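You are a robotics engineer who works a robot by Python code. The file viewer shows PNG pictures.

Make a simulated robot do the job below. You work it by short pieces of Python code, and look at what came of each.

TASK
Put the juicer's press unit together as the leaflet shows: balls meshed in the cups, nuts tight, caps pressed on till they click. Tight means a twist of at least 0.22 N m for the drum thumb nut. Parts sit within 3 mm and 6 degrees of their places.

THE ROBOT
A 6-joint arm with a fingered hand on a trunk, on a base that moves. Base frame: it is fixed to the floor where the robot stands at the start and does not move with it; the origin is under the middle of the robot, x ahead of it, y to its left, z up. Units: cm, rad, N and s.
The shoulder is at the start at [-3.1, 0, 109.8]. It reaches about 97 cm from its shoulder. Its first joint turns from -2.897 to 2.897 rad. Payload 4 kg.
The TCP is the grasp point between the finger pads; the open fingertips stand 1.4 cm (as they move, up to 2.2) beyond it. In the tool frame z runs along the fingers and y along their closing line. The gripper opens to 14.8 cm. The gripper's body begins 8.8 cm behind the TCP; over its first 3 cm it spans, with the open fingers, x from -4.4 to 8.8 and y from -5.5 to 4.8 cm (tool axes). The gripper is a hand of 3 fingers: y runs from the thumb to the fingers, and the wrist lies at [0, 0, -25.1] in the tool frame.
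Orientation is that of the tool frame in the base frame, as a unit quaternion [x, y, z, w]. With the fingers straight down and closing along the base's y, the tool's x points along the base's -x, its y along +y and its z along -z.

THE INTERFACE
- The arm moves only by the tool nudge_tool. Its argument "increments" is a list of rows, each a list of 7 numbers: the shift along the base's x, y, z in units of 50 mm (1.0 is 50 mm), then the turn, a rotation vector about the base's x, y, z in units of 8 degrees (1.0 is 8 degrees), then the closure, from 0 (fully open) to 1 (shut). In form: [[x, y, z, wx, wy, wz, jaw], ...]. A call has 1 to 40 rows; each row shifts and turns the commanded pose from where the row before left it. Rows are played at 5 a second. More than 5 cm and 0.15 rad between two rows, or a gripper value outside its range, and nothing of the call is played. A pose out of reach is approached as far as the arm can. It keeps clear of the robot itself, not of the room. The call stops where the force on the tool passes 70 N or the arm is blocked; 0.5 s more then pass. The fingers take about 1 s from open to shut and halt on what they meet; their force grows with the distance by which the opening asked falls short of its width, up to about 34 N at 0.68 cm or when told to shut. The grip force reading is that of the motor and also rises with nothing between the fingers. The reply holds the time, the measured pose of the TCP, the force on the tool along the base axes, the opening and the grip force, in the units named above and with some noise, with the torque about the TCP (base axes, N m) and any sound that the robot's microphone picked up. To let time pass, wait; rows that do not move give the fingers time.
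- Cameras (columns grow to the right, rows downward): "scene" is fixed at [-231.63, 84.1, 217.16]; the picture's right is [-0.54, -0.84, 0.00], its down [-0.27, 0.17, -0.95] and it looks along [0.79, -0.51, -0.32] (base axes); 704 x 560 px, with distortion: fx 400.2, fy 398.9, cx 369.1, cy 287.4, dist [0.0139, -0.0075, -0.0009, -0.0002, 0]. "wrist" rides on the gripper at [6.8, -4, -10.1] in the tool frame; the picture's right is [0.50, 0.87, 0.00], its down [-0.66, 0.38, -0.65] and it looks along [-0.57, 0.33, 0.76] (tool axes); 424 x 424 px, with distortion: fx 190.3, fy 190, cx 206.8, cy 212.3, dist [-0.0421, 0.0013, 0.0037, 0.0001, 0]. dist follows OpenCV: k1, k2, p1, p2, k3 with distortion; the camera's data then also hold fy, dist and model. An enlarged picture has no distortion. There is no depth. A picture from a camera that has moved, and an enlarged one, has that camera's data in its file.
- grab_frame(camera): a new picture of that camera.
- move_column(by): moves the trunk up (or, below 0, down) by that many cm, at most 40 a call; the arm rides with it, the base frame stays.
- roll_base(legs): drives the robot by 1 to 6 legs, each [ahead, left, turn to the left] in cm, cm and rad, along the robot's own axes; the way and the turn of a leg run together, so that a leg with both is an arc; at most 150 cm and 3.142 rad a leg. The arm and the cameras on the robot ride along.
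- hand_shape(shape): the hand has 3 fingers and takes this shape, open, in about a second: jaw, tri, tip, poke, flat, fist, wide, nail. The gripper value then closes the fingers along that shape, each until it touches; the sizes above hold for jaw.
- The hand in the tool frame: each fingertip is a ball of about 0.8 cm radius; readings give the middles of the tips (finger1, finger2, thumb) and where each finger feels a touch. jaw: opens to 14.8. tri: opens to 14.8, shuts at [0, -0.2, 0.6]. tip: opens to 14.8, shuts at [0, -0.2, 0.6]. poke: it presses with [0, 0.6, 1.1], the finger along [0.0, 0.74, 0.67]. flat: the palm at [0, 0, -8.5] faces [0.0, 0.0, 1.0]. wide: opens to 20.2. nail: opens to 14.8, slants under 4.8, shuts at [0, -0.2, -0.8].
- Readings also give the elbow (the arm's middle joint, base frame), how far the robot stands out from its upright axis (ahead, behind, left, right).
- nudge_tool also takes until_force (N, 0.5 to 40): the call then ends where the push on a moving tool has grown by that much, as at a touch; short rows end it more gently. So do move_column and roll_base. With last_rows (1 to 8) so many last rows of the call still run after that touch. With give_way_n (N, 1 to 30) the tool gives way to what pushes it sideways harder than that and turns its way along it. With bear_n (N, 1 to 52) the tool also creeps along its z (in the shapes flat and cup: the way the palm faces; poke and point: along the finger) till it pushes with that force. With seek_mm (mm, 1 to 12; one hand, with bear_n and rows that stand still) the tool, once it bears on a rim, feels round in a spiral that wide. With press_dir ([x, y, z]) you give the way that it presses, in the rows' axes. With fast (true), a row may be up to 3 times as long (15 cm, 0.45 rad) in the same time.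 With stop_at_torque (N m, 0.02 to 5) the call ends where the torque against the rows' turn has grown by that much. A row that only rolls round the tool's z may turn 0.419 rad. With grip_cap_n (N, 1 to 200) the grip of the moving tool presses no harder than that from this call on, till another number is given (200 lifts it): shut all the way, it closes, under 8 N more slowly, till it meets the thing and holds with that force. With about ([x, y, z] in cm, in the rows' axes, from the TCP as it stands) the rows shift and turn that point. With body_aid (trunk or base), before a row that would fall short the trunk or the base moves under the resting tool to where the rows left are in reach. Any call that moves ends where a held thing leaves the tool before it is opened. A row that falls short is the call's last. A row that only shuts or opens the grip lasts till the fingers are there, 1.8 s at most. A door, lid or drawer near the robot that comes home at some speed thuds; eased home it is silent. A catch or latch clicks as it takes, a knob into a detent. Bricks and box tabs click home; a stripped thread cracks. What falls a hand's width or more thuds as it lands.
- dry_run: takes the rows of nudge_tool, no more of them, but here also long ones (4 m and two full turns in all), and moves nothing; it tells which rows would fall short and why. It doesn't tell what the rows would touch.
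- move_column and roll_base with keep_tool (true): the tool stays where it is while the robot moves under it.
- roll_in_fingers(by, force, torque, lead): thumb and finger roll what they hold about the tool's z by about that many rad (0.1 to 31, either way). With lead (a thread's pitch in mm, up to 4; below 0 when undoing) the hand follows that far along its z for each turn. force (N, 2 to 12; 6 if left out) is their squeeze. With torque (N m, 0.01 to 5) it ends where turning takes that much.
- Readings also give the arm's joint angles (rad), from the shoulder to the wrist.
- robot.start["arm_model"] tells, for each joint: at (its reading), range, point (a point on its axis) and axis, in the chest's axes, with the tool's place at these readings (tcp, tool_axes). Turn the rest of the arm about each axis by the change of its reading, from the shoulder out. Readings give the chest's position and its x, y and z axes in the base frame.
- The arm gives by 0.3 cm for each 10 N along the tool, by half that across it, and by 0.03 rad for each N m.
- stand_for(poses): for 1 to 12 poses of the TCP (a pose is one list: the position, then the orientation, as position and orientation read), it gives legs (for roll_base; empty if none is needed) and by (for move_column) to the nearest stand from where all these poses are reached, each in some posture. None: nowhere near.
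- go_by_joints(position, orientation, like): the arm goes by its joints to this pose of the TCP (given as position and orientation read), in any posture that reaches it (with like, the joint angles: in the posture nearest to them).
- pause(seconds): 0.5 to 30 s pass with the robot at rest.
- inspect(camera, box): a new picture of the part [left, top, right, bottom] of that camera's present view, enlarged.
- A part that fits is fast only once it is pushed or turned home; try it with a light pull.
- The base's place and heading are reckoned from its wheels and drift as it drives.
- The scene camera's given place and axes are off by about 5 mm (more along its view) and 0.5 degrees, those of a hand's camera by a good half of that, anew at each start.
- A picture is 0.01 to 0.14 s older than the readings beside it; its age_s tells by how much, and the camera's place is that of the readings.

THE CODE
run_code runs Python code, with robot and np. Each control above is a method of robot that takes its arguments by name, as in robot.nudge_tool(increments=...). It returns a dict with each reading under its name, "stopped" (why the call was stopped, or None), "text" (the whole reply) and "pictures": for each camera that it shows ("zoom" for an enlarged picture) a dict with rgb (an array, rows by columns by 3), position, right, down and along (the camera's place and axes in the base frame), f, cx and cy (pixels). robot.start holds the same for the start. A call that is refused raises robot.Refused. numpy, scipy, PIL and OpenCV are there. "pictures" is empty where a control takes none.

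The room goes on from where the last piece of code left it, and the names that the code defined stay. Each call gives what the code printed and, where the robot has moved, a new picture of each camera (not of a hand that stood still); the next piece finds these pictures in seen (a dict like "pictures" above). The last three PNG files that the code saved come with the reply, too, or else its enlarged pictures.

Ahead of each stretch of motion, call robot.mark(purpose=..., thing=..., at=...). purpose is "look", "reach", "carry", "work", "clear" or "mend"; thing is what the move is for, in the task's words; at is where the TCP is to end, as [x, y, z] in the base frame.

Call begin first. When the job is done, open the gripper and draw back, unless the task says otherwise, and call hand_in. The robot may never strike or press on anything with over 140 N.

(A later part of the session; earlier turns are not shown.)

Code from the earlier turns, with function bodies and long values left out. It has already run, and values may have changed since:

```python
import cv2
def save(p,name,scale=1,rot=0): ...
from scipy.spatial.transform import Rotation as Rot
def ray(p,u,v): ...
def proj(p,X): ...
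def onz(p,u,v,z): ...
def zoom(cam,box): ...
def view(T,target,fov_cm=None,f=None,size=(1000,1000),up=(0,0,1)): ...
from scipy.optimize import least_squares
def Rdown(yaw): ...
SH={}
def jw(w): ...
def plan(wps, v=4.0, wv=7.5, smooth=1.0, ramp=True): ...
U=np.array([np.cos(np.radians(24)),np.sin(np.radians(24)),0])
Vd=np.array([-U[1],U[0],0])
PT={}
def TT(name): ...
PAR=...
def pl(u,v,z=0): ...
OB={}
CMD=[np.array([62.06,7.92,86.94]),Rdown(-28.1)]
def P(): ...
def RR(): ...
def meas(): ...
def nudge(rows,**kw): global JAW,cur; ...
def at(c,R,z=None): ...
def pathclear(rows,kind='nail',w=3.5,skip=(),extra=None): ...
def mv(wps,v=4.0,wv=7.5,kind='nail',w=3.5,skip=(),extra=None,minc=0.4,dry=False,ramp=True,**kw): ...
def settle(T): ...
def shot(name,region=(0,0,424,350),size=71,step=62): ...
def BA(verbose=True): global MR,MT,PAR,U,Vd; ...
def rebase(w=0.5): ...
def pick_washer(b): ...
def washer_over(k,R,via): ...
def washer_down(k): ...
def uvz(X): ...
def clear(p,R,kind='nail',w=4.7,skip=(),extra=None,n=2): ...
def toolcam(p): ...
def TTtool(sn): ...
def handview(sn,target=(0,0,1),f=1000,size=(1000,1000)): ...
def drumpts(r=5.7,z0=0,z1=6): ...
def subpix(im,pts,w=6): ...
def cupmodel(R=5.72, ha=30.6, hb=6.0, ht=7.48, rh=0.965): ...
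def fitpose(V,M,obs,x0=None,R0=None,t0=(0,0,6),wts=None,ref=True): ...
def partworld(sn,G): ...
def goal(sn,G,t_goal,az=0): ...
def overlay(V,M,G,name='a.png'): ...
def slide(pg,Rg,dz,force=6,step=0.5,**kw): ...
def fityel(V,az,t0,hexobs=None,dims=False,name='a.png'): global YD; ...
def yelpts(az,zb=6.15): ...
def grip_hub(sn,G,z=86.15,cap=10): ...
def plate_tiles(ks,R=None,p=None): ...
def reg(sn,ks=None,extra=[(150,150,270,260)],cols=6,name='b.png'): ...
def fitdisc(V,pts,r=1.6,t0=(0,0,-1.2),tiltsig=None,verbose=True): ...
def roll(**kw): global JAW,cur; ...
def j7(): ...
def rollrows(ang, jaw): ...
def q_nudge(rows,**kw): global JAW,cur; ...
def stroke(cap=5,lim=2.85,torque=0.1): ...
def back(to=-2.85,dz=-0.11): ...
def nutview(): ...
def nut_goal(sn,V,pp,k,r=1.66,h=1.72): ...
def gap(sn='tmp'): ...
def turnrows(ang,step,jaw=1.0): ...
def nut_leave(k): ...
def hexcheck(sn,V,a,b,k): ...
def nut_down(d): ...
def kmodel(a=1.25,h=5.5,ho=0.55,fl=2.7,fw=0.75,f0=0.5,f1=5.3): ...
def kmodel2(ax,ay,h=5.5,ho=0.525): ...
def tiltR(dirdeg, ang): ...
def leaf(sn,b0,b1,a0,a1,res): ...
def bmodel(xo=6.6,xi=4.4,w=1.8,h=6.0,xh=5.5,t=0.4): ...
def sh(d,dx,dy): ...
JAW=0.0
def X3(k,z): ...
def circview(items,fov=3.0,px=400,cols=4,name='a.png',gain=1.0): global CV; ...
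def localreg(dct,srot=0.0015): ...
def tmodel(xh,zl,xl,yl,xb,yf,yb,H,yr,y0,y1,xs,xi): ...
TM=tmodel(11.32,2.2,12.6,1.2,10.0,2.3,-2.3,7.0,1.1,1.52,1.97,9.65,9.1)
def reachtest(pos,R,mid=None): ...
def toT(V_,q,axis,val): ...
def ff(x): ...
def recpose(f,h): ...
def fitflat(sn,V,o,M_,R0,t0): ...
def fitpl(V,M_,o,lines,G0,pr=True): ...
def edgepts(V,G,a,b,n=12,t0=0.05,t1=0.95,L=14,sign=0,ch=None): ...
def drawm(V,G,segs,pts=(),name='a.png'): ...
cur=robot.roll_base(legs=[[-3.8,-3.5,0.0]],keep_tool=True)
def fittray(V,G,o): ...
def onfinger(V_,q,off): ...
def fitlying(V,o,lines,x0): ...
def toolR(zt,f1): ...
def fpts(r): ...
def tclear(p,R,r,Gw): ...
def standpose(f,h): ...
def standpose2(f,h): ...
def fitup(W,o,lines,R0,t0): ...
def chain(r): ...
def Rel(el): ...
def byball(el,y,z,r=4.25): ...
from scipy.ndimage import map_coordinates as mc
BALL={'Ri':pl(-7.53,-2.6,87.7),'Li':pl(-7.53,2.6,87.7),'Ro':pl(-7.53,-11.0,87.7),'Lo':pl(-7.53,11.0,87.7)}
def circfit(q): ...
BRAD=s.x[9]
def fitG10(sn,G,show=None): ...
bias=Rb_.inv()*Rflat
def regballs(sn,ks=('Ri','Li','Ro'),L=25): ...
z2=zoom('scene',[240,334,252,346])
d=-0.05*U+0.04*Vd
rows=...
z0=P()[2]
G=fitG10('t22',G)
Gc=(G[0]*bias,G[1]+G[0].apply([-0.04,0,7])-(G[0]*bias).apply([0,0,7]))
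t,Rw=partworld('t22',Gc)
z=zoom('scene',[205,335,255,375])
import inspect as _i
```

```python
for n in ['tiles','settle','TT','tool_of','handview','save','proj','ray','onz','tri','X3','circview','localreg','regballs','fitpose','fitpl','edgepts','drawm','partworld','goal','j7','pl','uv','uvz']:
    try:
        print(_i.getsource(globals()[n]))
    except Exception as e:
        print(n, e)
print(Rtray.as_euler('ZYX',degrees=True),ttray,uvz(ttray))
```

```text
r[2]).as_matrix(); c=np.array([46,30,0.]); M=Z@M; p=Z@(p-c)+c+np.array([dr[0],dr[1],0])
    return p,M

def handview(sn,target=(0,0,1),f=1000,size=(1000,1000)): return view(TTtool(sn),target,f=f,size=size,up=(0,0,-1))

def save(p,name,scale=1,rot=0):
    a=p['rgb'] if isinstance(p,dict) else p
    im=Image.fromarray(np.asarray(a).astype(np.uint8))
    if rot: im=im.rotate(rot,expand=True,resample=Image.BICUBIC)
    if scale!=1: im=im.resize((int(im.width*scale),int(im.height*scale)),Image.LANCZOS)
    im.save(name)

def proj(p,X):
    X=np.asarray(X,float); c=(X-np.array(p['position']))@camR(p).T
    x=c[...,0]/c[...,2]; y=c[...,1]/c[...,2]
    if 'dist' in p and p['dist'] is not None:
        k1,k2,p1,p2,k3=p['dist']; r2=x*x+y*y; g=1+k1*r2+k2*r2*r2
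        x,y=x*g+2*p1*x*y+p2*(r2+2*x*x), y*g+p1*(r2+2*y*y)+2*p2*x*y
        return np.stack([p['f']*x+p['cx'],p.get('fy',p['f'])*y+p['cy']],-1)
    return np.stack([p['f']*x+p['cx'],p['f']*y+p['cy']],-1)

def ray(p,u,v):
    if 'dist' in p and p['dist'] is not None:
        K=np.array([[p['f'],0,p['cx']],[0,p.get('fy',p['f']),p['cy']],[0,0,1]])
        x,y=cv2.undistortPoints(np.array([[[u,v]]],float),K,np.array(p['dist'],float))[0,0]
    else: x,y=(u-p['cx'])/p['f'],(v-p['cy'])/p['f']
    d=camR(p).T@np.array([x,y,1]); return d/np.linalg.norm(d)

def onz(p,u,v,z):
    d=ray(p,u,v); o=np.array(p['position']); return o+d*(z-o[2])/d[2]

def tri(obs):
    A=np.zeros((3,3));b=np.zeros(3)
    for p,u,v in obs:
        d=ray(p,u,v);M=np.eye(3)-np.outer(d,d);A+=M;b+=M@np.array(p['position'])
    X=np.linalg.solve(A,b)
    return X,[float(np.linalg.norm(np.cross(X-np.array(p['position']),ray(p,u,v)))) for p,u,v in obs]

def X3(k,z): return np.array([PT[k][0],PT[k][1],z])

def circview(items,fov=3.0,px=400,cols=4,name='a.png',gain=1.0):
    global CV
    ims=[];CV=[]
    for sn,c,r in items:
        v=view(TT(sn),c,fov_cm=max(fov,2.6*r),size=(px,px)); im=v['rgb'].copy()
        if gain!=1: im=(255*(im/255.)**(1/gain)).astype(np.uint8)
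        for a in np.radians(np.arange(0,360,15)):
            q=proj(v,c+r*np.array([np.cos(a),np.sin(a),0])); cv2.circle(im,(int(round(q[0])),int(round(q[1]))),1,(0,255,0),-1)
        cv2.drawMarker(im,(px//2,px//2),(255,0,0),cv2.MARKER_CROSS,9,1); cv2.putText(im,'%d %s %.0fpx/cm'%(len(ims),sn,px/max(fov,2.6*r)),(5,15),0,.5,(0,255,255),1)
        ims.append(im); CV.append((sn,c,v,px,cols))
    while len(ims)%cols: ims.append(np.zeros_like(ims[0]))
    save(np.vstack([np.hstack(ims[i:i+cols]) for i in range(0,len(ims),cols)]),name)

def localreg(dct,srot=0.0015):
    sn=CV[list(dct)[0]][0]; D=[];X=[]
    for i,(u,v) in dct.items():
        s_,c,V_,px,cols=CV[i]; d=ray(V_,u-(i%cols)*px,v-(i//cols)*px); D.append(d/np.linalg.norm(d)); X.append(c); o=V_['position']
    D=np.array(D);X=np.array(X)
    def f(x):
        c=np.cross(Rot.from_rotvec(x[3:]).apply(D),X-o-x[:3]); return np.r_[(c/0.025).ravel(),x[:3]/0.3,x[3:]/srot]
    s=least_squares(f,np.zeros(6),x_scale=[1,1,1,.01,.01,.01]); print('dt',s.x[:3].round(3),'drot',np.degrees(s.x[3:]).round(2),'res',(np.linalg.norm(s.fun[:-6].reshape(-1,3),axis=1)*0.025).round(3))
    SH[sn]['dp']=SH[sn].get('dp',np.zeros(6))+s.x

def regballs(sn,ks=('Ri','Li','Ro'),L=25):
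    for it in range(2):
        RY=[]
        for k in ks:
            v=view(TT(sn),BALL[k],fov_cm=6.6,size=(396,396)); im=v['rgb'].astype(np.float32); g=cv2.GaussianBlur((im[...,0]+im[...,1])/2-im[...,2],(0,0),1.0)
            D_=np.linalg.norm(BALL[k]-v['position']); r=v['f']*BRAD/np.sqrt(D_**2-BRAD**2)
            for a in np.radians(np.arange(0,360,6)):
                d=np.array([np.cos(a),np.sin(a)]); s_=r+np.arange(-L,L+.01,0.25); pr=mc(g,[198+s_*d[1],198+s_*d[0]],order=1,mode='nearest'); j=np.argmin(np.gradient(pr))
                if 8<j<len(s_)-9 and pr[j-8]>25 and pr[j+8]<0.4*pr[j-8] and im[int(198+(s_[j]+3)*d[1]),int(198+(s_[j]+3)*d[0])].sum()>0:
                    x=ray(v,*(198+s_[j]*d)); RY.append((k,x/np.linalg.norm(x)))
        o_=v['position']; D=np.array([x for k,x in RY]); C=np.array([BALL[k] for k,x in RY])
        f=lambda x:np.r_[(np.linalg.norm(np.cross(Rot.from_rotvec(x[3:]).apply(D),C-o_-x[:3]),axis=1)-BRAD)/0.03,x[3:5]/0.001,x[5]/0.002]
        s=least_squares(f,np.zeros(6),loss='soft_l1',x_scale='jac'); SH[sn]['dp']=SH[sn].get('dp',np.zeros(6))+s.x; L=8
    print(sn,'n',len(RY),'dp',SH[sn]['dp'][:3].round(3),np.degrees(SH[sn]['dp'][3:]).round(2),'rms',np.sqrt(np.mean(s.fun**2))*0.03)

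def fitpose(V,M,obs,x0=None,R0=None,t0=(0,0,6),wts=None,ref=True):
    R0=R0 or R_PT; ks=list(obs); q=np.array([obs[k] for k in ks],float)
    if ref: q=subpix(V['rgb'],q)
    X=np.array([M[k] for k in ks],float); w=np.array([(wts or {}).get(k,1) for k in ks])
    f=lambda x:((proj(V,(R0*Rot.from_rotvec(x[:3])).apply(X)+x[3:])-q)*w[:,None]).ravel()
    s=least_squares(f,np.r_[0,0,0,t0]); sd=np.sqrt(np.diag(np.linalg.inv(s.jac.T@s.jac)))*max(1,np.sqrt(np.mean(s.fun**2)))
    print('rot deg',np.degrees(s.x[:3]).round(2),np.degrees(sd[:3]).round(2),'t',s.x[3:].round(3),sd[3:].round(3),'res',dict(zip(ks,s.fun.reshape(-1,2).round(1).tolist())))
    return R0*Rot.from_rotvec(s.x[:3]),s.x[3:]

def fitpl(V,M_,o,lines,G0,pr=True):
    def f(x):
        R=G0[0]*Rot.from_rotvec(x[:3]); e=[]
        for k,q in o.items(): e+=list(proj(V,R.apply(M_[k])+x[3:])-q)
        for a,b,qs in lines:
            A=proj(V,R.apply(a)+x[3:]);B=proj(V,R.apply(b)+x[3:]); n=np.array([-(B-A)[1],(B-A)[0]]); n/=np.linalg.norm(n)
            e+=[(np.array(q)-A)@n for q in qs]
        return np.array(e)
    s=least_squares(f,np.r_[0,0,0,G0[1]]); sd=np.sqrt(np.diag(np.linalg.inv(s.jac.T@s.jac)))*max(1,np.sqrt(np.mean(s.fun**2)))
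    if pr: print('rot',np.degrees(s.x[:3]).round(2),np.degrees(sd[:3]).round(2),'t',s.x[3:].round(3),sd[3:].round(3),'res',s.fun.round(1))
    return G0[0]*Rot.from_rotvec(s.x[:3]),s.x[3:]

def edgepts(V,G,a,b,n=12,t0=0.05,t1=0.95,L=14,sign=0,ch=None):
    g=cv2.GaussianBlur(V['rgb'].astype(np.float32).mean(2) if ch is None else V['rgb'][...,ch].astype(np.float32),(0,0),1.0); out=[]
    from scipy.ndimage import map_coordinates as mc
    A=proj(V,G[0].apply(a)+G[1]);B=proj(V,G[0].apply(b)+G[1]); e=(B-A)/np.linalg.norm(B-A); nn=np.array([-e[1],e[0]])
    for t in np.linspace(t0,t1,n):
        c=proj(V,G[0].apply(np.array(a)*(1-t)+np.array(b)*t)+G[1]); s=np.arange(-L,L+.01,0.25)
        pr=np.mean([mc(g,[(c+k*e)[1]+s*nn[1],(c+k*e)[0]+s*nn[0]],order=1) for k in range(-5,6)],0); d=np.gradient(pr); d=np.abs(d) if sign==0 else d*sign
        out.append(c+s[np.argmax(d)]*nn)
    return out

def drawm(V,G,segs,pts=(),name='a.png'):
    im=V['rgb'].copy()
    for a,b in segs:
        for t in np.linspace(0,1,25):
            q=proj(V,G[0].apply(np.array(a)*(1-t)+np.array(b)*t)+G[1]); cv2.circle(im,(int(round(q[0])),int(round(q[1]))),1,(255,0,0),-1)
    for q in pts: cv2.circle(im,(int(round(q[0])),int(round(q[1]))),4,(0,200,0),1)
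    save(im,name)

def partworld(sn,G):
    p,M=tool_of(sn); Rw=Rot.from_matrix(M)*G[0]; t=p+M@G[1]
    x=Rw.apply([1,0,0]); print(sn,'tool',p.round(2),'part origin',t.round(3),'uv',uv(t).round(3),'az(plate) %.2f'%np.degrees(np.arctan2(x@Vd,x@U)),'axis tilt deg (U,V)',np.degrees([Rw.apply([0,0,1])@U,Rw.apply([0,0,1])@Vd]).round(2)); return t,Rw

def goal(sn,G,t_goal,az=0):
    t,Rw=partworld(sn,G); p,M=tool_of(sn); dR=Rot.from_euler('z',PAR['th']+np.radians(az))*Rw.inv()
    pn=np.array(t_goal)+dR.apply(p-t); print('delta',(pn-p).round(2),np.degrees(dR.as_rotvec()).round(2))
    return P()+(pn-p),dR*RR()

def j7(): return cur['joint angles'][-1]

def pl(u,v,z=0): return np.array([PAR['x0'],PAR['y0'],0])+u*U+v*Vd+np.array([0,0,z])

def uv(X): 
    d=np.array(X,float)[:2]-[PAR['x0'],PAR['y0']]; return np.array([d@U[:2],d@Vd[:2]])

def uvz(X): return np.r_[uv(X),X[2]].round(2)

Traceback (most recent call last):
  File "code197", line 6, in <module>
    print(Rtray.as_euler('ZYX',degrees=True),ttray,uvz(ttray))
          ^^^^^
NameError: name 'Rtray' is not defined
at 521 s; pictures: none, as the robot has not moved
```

```python
Rtray=Rot.from_euler('z',PAR['th']+np.radians(-90)); ttray=pl(-15.10,0.05,83.41); Gtray=(Rtray,ttray)
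print(BALL.keys(), [uvz(b) for b in BALL.values()])
def ballclear(p,R,r):
    H=fpts(r); W=np.array(p)+R.apply(H[:,:3]); out={}
    for k,b in BALL.items(): out[k]=round(float((np.linalg.norm(W-b,axis=1)-H[:,3]-BRAD).min()),2)
    for k in('nLN','nRN','postLN','postRN'):
        o=OB[k]; dh=np.hypot(W[:,0]-o[0],W[:,1]-o[1])-o[2]; dz=W[:,2]-o[-1]
        out[k]=round(float((np.hypot(np.maximum(dh,0),np.maximum(dz,0))+np.minimum(np.maximum(dh,dz),0)-H[:,3]).min()),2)
    return out
print(uvz(P()))
for r in(0.9,2,3,4,4.4,4.8):
    print(r,tclear(P(),RR(),r,Gtray),ballclear(P(),RR(),r))
for r in (4.4,4.8):
  for dz in(1,2,3,4,5,6):
    p=P()+[0,0,dz]; print(r,dz,tclear(p,RR(),r,Gtray),ballclear(p,RR(),r))
s=robot.grab_frame(camera='wrist')['pictures']['wrist']; save(s,'a.png',2)
sc=robot.grab_frame(camera='scene')['pictures']['scene']; q=proj(sc,pl(10,0,85)); print(q)
save(zoom('scene',[q[0]-65,q[1]-50,q[0]+65,q[1]+50]),'b.png')
```

```text
dict_keys(['Ri', 'Li', 'Ro', 'Lo']) [array([-7.28, -2.94, 87.19]), array([-7.44,  3.08, 87.19]), array([ -7.35, -10.57,  87.17]), array([-7.53, 11.  , 87.7 ])]
[-17.12  -0.33  86.57]
0.9 {'roof': 0.1, 'back': -0.65, 'floor': 1.42, 'spout': -0.12, 'e+': 3.99, 'e-': 5.04, 'table': 5.28} {'Ri': 3.13, 'Li': 3.13, 'Ro': 8.5, 'Lo': 6.92, 'nLN': 5.11, 'nRN': 7.19, 'postLN': 5.63, 'postRN': 10.64}
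2 {'roof': 0.65, 'back': -0.16, 'floor': 1.36, 'spout': 0.5, 'e+': 3.56, 'e-': 4.73, 'table': 5.22} {'Ri': 2.72, 'Li': 2.71, 'Ro': 8.31, 'Lo': 6.92, 'nLN': 5.11, 'nRN': 6.88, 'postLN': 5.63, 'postRN': 10.64}
3 {'roof': 0.93, 'back': 0.29, 'floor': 1.32, 'spout': 1.12, 'e+': 3.22, 'e-': 4.45, 'table': 5.18} {'Ri': 2.24, 'Li': 2.22, 'Ro': 8.1, 'Lo': 6.92, 'nLN': 5.11, 'nRN': 6.5, 'postLN': 5.63, 'postRN': 10.64}
4 {'roof': 1.17, 'back': 0.74, 'floor': 1.27, 'spout': 1.91, 'e+': 3.01, 'e-': 4.27, 'table': 5.13} {'Ri': 1.78, 'Li': 1.74, 'Ro': 7.92, 'Lo': 6.92, 'nLN': 5.11, 'nRN': 6.2, 'postLN': 5.63, 'postRN': 10.64}
4.4 {'roof': 1.27, 'back': 0.92, 'floor': 1.25, 'spout': 2.26, 'e+': 2.94, 'e-': 4.22, 'table': 5.11} {'Ri': 1.58, 'Li': 1.52, 'Ro': 7.85, 'Lo': 6.92, 'nLN': 5.11, 'nRN': 6.09, 'postLN': 5.63, 'postRN': 10.64}
4.8 {'roof': 1.37, 'back': 1.1, 'floor': 1.28, 'spout': 2.62, 'e+': 2.86, 'e-': 4.16, 'table': 5.09} {'Ri': 1.35, 'Li': 1.27, 'Ro': 7.77, 'Lo': 6.92, 'nLN': 5.11, 'nRN': 5.99, 'postLN': 5.63, 'postRN': 10.64}
4.4 1 {'roof': 1.3, 'back': 0.92, 'floor': 2.25, 'spout': 2.05, 'e+': 3.1, 'e-': 4.36, 'table': 6.11} {'Ri': 1.8, 'Li': 1.75, 'Ro': 7.97, 'Lo': 7.75, 'nLN': 5.68, 'nRN': 6.09, 'postLN': 5.79, 'postRN': 10.83}
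4.4 2 {'roof': 1.32, 'back': 0.92, 'floor': 3.25, 'spout': 2.05, 'e+': 3.26, 'e-': 4.51, 'table': 7.11} {'Ri': 2.13, 'Li': 2.09, 'Ro': 8.13, 'Lo': 8.35, 'nLN': 6.04, 'nRN': 6.09, 'postLN': 6.08, 'postRN': 10.93}
4.4 3 {'roof': 0.94, 'back': 0.92, 'floor': 4.25, 'spout': 2.1, 'e+': 3.43, 'e-': 4.66, 'table': 8.11} {'Ri': 2.62, 'Li': 2.58, 'Ro': 8.37, 'Lo': 8.55, 'nLN': 6.05, 'nRN': 6.11, 'postLN': 6.48, 'postRN': 10.93}
4.4 4 {'roof': 0.46, 'back': 0.92, 'floor': 5.25, 'spout': 2.45, 'e+': 3.66, 'e-': 4.85, 'table': 9.11} {'Ri': 3.18, 'Li': 3.15, 'Ro': 8.66, 'Lo': 8.82, 'nLN': 6.18, 'nRN': 6.24, 'postLN': 6.97, 'postRN': 10.96}
4.4 5 {'roof': 0.5, 'back': 1.06, 'floor': 6.25, 'spout': 3.04, 'e+': 4.05, 'e-': 5.18, 'table': 10.11} {'Ri': 3.75, 'Li': 3.74, 'Ro': 8.97, 'Lo': 9.15, 'nLN': 6.38, 'nRN': 6.42, 'postLN': 7.54, 'postRN': 11.06}
4.4 6 {'roof': 1.07, 'back': 1.62, 'floor': 7.25, 'spout': 3.77, 'e+': 4.49, 'e-': 5.56, 'table': 11.11} {'Ri': 4.34, 'Li': 4.34, 'Ro': 9.31, 'Lo': 9.51, 'nLN': 6.58, 'nRN': 6.61, 'postLN': 8.17, 'postRN': 11.21}
4.8 1 {'roof': 1.42, 'back': 1.1, 'floor': 2.26, 'spout': 2.44, 'e+': 2.99, 'e-': 4.28, 'table': 6.09} {'Ri': 1.55, 'Li': 1.48, 'Ro': 7.87, 'Lo': 7.75, 'nLN': 5.68, 'nRN': 5.99, 'postLN': 5.79, 'postRN': 10.83}
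4.8 2 {'roof': 1.47, 'back': 1.1, 'floor': 3.25, 'spout': 2.43, 'e+': 3.12, 'e-': 4.4, 'table': 7.09} {'Ri': 1.9, 'Li': 1.84, 'Ro': 8.03, 'Lo': 8.23, 'nLN': 5.92, 'nRN': 5.99, 'postLN': 6.08, 'postRN': 10.87}
4.8 3 {'roof': 1.25, 'back': 1.1, 'floor': 4.25, 'spout': 2.49, 'e+': 3.26, 'e-': 4.53, 'table': 8.09} {'Ri': 2.4, 'Li': 2.35, 'Ro': 8.27, 'Lo': 8.42, 'nLN': 5.94, 'nRN': 6.01, 'postLN': 6.48, 'postRN': 10.87}
4.8 4 {'roof': 0.86, 'back': 1.1, 'floor': 5.25, 'spout': 2.8, 'e+': 3.51, 'e-': 4.72, 'table': 9.09} {'Ri': 2.93, 'Li': 2.9, 'Ro': 8.54, 'Lo': 8.7, 'nLN': 6.07, 'nRN': 6.14, 'postLN': 6.97, 'postRN': 10.9}
4.8 5 {'roof': 0.88, 'back': 1.23, 'floor': 6.24, 'spout': 3.34, 'e+': 3.88, 'e-': 5.04, 'table': 10.09} {'Ri': 3.48, 'Li': 3.46, 'Ro': 8.83, 'Lo': 9.01, 'nLN': 6.23, 'nRN': 6.29, 'postLN': 7.54, 'postRN': 11.01}
4.8 6 {'roof': 1.34, 'back': 1.76, 'floor': 7.24, 'spout': 4.03, 'e+': 4.29, 'e-': 5.39, 'table': 11.09} {'Ri': 4.06, 'Li': 4.04, 'Ro': 9.16, 'Lo': 9.34, 'nLN': 6.4, 'nRN': 6.44, 'postLN': 8.17, 'postRN': 11.13}
[215.10262577 339.03392742]
at 521 s; pictures: a.png, b.png
```

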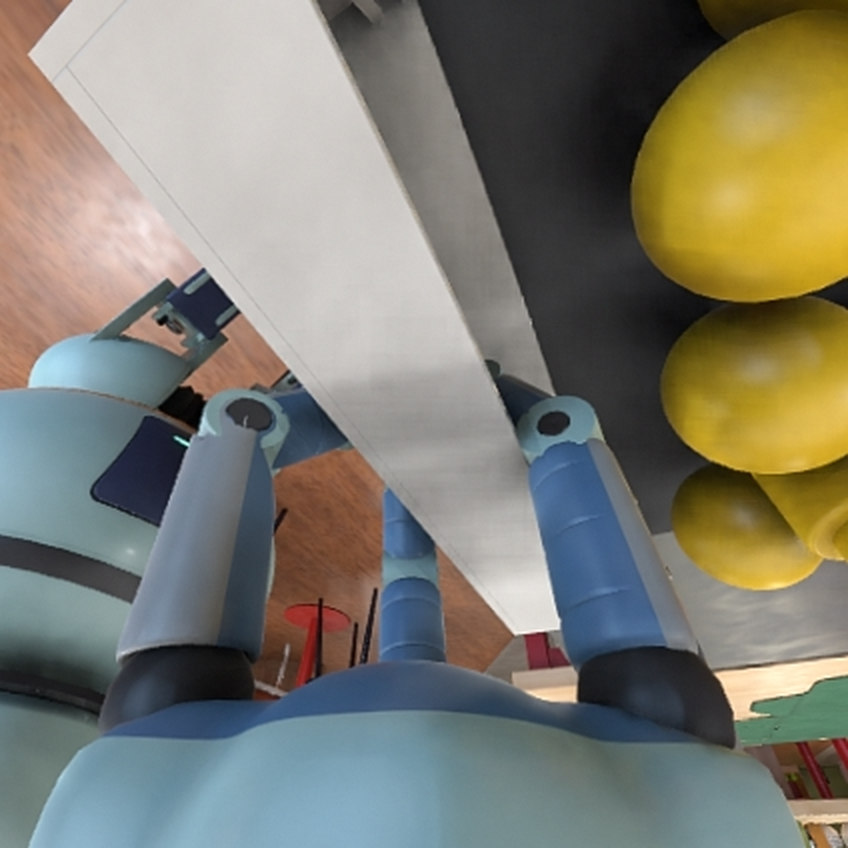

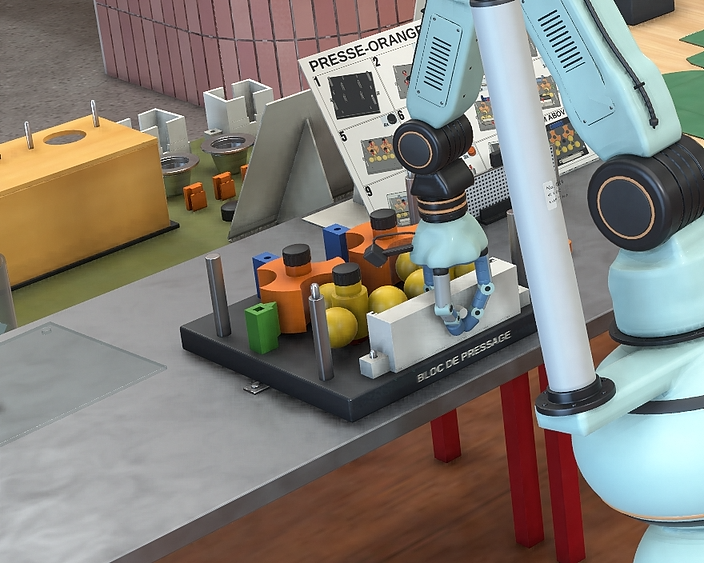

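```python
ims=[]
for sn in ['s2','s20','n4a','s3','t6','t7','t9','n4b']:
    try:
        v=view(TT(sn),pl(16.7,-37,85),fov_cm=26,size=(700,500)); im=v['rgb'].copy(); cv2.putText(im,sn+str(uvz(v['position'])),(5,18),0,.6,(0,255,0),2); ims.append(im)
    except Exception as e: print(sn,e)
save(np.vstack([np.hstack(ims[i:i+2]) for i in range(0,4,2)]),'a.png')
save(np.vstack([np.hstack(ims[i:i+2]) for i in range(4,8,2)]),'b.png')
```

```text
at 521 s; pictures: a.png, b.png
```

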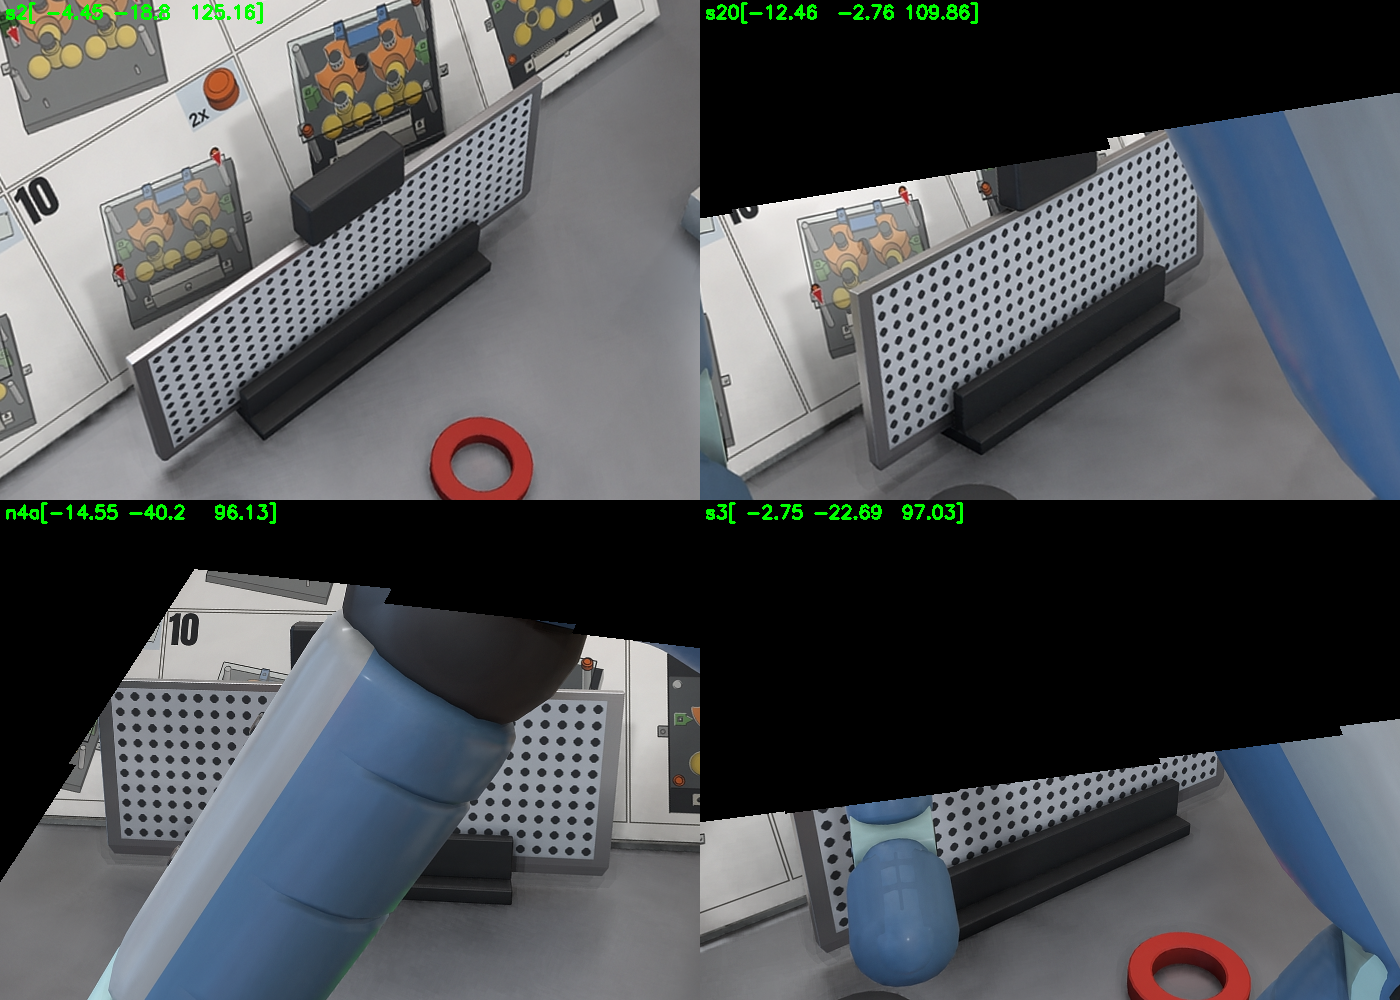

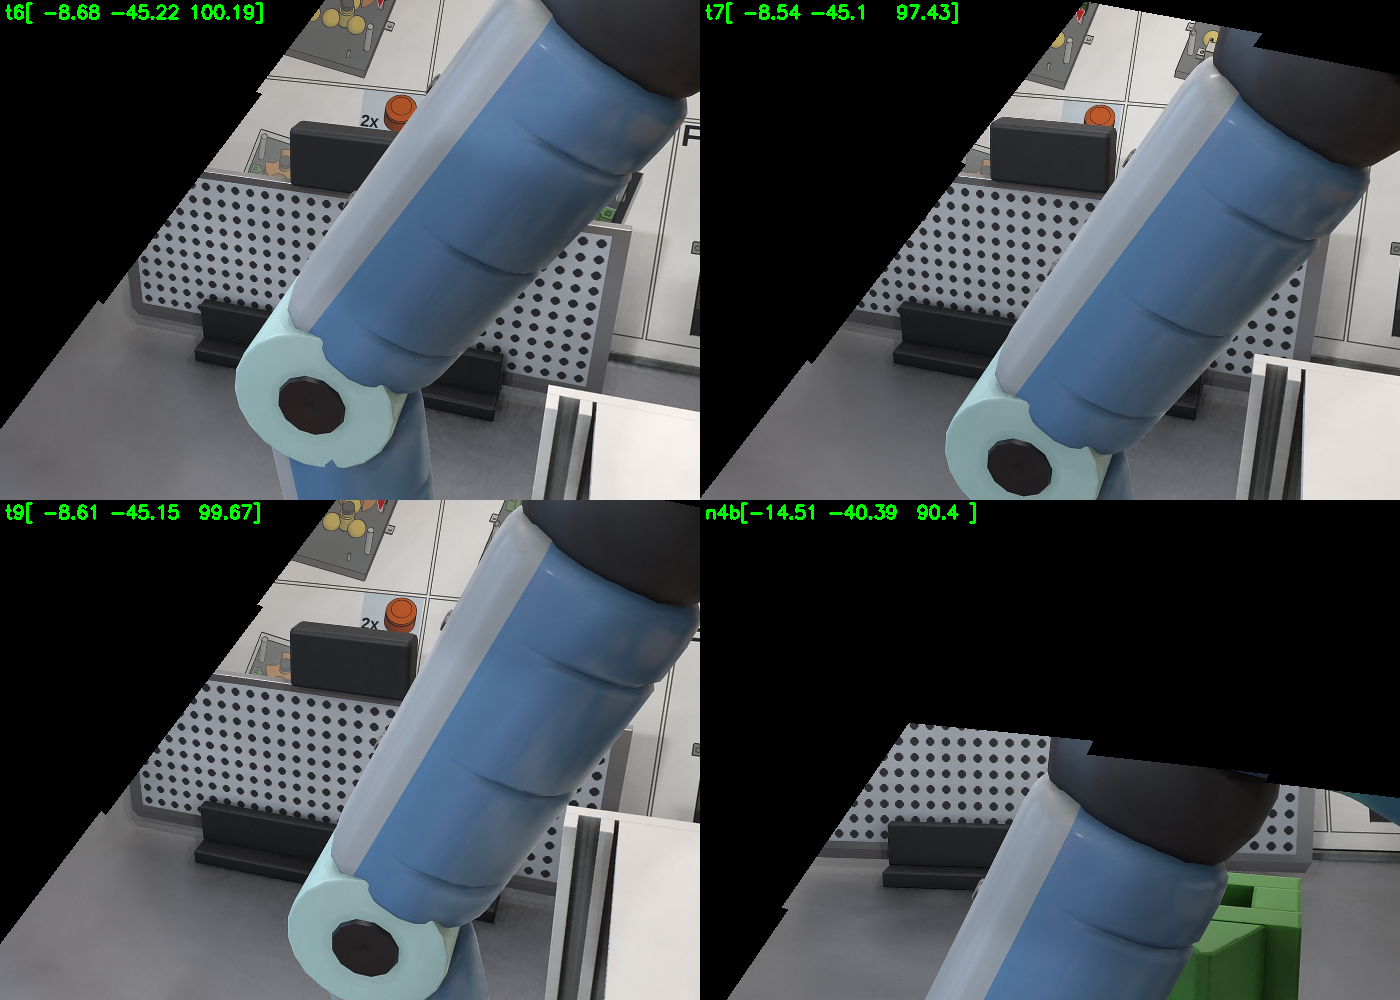

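```python
O=pl(19.9,-17,80.2); e=(15.1*U+np.array([0,0,26.2]))/30.24
save(leaf('s2',0,43,0,31,32),'a.png')
v=view(TT('s2'),pl(16.7,-37,85),fov_cm=21,size=(1400,1100)); save(v,'b.png'); Vs2=v
```

```text
at 521 s; pictures: a.png, b.png
```

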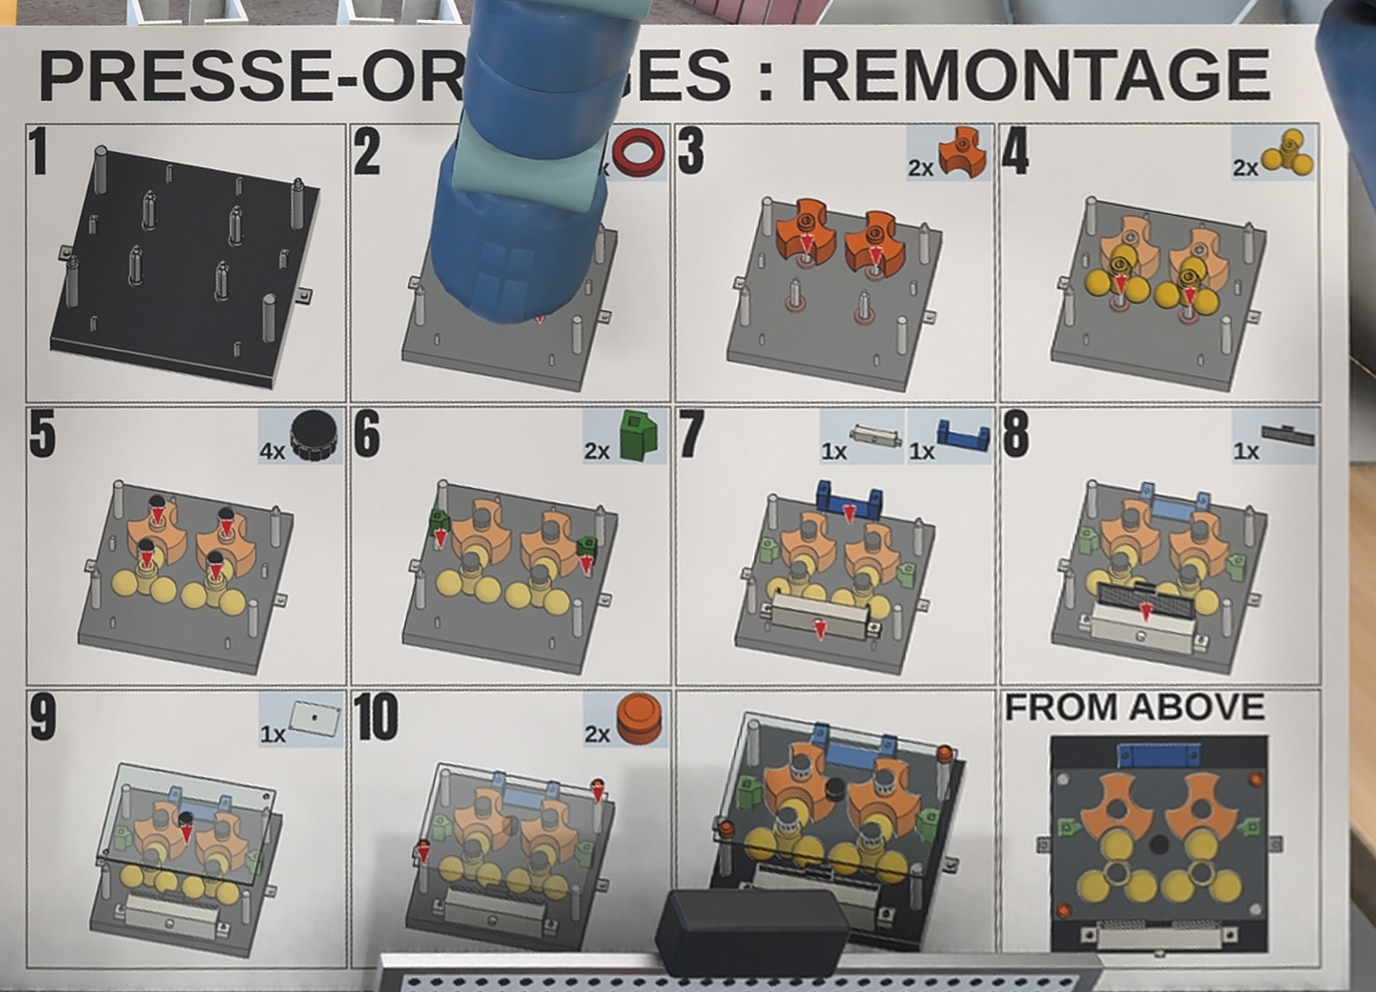

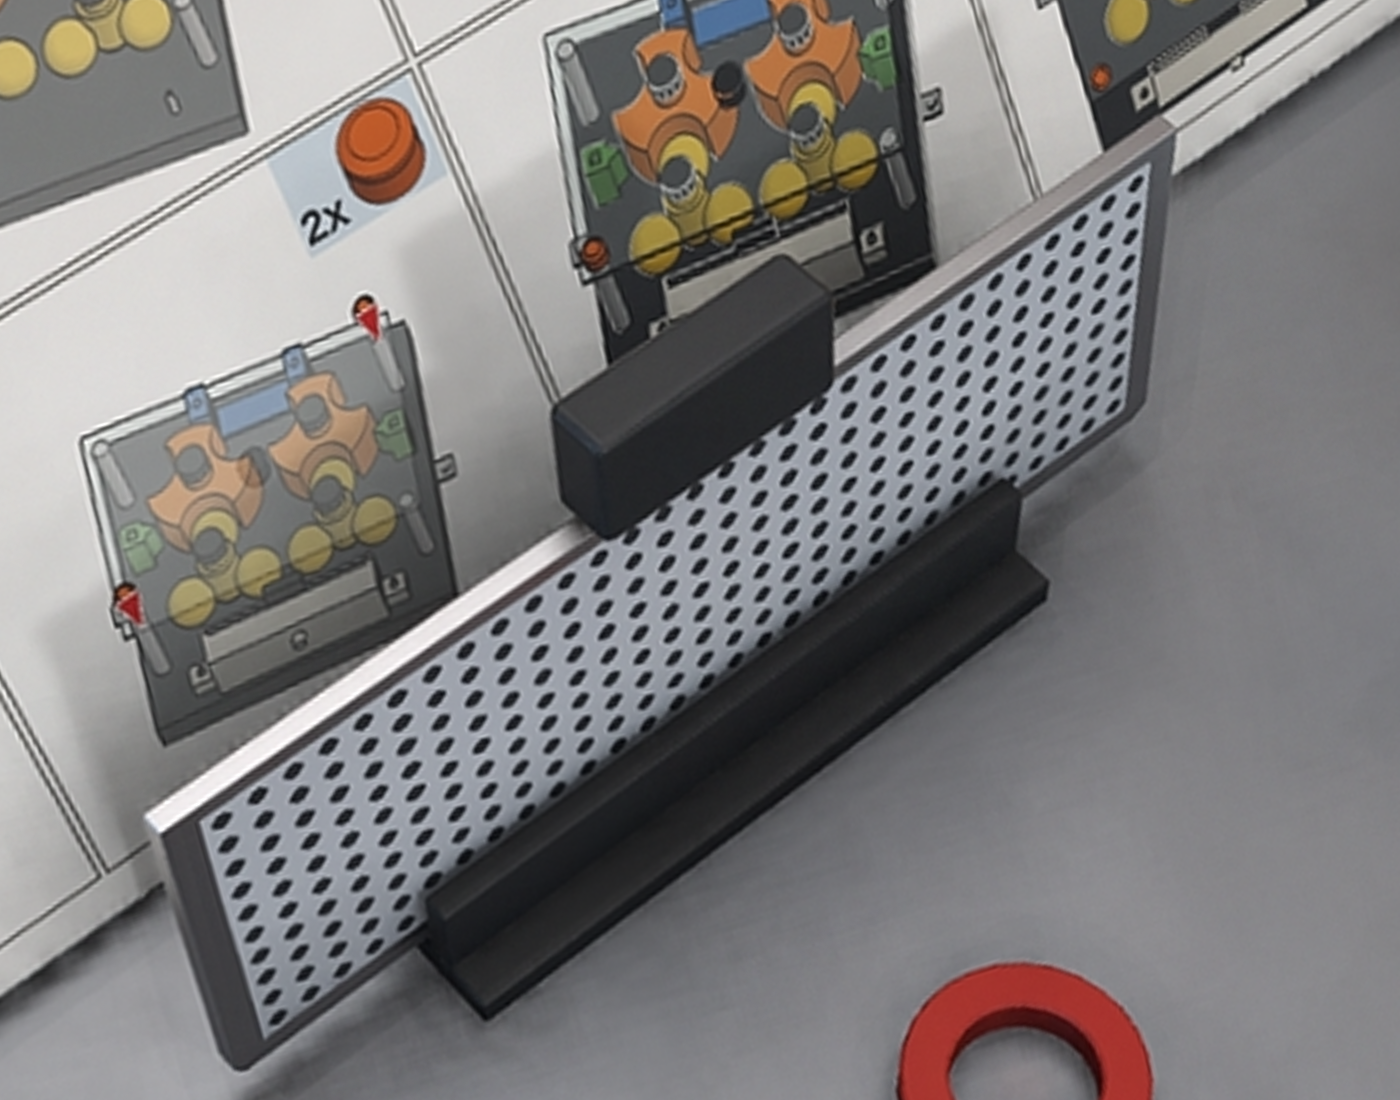

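```python
OB['tray']=(*ttray[:2],PAR['th'],2.3,10,90.4)
Rs=Rdown(np.degrees(PAR['th'])-210)
hov=pl(16.7+0.55,-37,93.6)
p0=P(); R0=RR()
robot.mark(purpose='clear',thing='white tray',at=[float(x) for x in p0+[0,0,7]])
nudge([[0,0,0,0,0,0,j] for j in (0.92,0.8,0.62,jw(8.0),jw(8.0))])
tips=np.array(cur['fingertips']); print(tips, np.hypot(tips[:,0],tips[:,1]))
assert np.hypot(tips[:,0],tips[:,1]).min()>4.5
rows=plan([(p0+[0,0,6.6],R0,jw(8.0))],v=2.2,ramp=False)
nudge(rows,until_force=6) if False else nudge(rows)
print(cur['contact_force'])
wps=[(pl(-16,-2,97.5),R0,jw(7.5)),(pl(-10,-10,99.5),Rdown(-140),jw(7)),(pl(8,-28,99),Rdown(-178),jw(5.5)),(pl(15.5,-35.5,95.5),Rs,jw(5)),(hov,Rs,jw(5))]
mv(wps,v=4.0,kind='jaw',w=7,dry=True)
```

```text
t 523.0 p [31.78, 22.56, 86.37] yaw -123.4 tilt [-0.044 -0.019] F [-0.5, 0.1, -0.3] T [0.01, 0.02, -0.04] w 7.94 g 0.0  
    mean force: [-0.41, 0.04, -0.02]
    joints allow a turn about the tool's z of: [1.745, -4.189]
    meas-cmd [ 0.02  0.03 -0.2 ] [-0.01 -0.   -0.26]
[[ 4.11  2.33  0.53]
 [-4.23  2.43  0.6 ]
 [ 0.06 -4.78  0.63]] [4.72451056 4.87829888 4.78037655]
t 524.0 p [31.77, 22.41, 93.12] yaw -123.3 tilt [-0.043 -0.017] F [-0.6, -0.3, -0.5] T [0.0, 0.01, 0.01] w 7.97 g 0.0  
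    joints allow a turn about the tool's z of: [1.745, -4.189]
    meas-cmd [ 0.01 -0.12 -0.05] [ 0.15 -0.05 -0.16]
[-0.6, -0.3, -0.5]
clear [(1.98, 'tray', [32.1, 22.3, 94.1]), (2.98, 'sieveh', [77.9, 2.6, 93.6]), (3.35, 'postRN', [45.1, 15.3, 99.4])] rows 15
every row is in reach
at 524 s; pictures: scene, wrist
```

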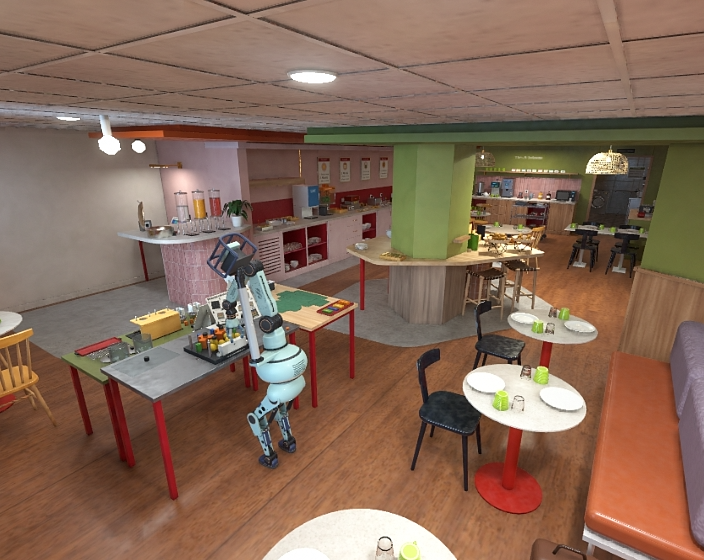

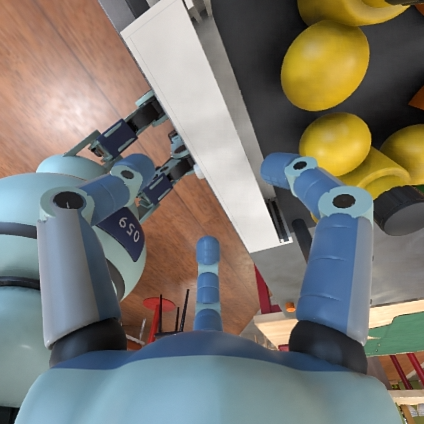

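```python
shot('v0',(0,0,424,350))
robot.mark(purpose='reach',thing='sieve',at=[float(x) for x in pl(17.25,-37,89.3)])
mv(wps,v=4.0,kind='jaw',w=7)
shot('v1',(0,0,424,350))
Vh=view(TT('v1'),pl(16.7,-37,85),fov_cm=24,size=(1400,1000)); save(Vh,'a.png')
print(uvz(Vh['position']))
```

```text
clear [(1.98, 'tray', [32.1, 22.3, 94.1]), (2.98, 'sieveh', [77.9, 2.6, 93.6]), (3.35, 'postRN', [45.1, 15.3, 99.4])] rows 15
t 527.3 p [77.87, 2.46, 93.52] yaw 173.1 tilt [ 0.004 -0.006] F [-1.0, 0.3, -0.1] T [0.01, 0.03, 0.02] w 5.11 g 0.0  
    joints allow a turn about the tool's z of: [1.222, -4.538]
    meas-cmd [-0.02 -0.12 -0.08] [-0.36 -0.21 -0.35]
[ 25.43 -37.25 103.64]
at 527 s; pictures: scene, wrist, a.png
```

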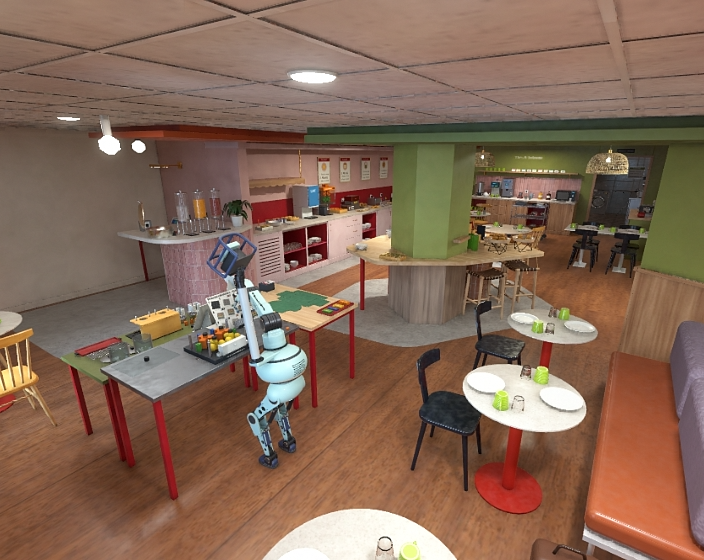

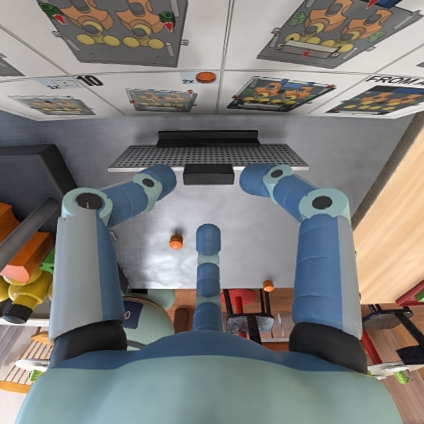

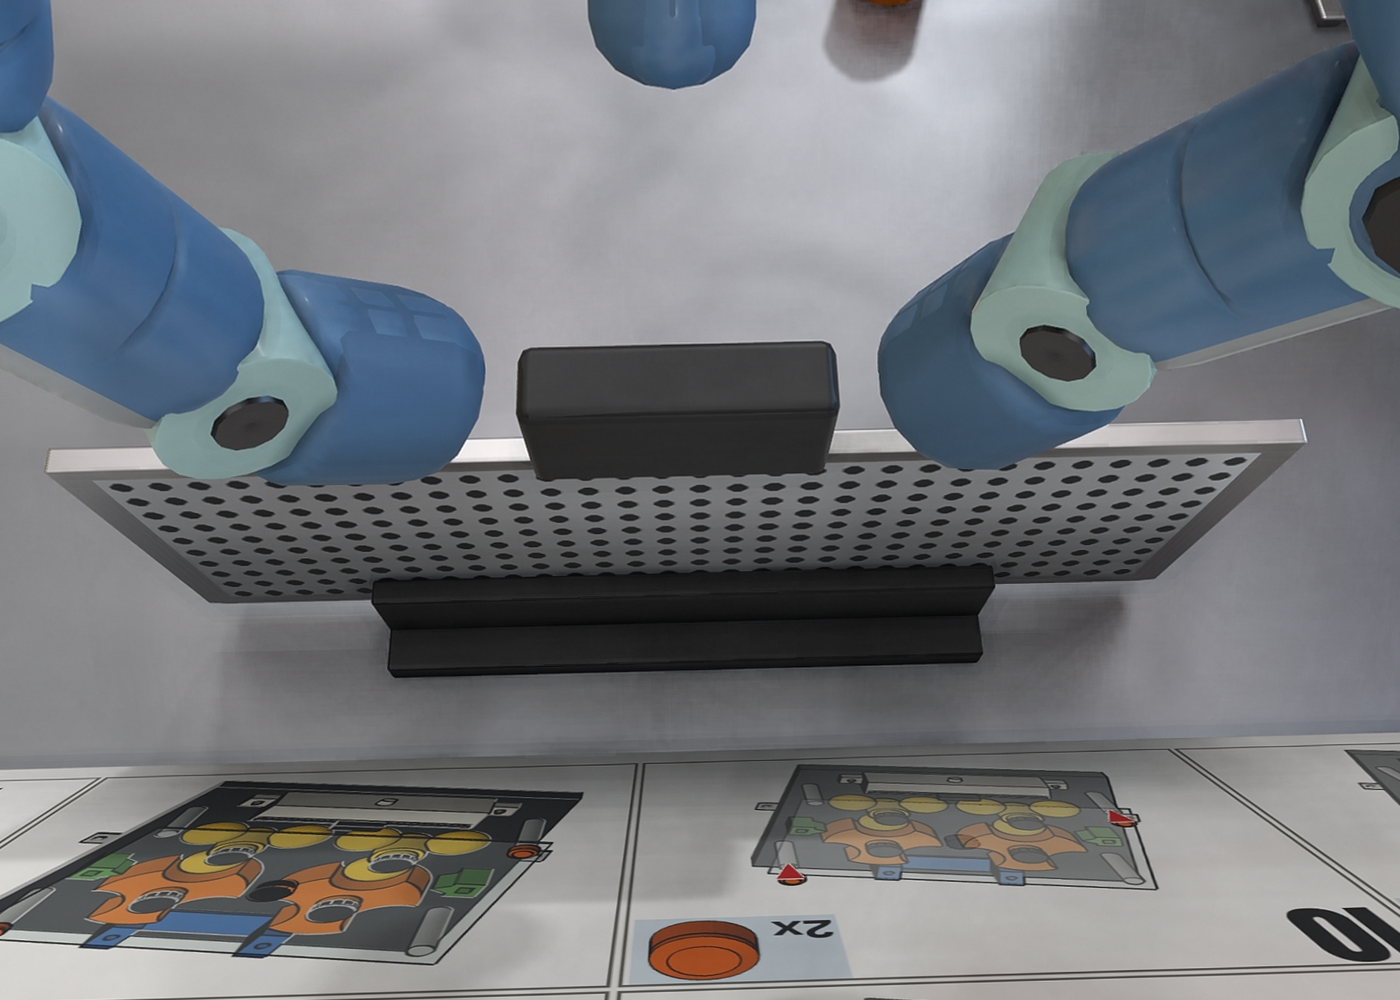

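```python
Vs20=view(TT('s20'),pl(16.7,-37,85),fov_cm=19,size=(1400,1100)); save(Vs20,'a.png')
Vn4=view(TT('n4a'),pl(16.7,-37,85),fov_cm=22,size=(1400,800)); save(Vn4,'b.png')
print([SH[k]['stand'] if 'stand' in SH[k] else None for k in('s2','s20','n4a','v1')])
for nm,q in dict(fl=(49,450),nl=(47,472),fr=(1302,419),nr=(1306,442)).items(): print(nm,uvz(onz(Vh,*q,87.5)))
for nm,q in dict(fl=(521,349),nl=(516,414),fr=(832,342),nr=(839,406)).items(): print(nm,uvz(onz(Vh,*q,89.9)))
for q in((209,602),(1154,578)): print(uvz(onz(Vh,*q,80.9)))
for q in((394,677),(978,661)): print(uvz(onz(Vh,*q,79.9)))
```

```text
[None, 1, 1, 3]
fl [ 16.75 -46.86  87.5 ]
nl [ 17.12 -46.82  87.5 ]
fr [ 16.77 -27.77  87.5 ]
nr [ 17.16 -27.81  87.5 ]
fl [ 16.69 -39.4   89.9 ]
nl [ 17.68 -39.44  89.9 ]
fr [ 16.7  -35.22  89.9 ]
nr [ 17.69 -35.2   89.9 ]
[ 16.76 -46.88  80.9 ]
[ 16.79 -27.78  80.9 ]
[ 18.12 -43.29  79.9 ]
[ 18.13 -31.33  79.9 ]
at 527 s; pictures: a.png, b.png
```

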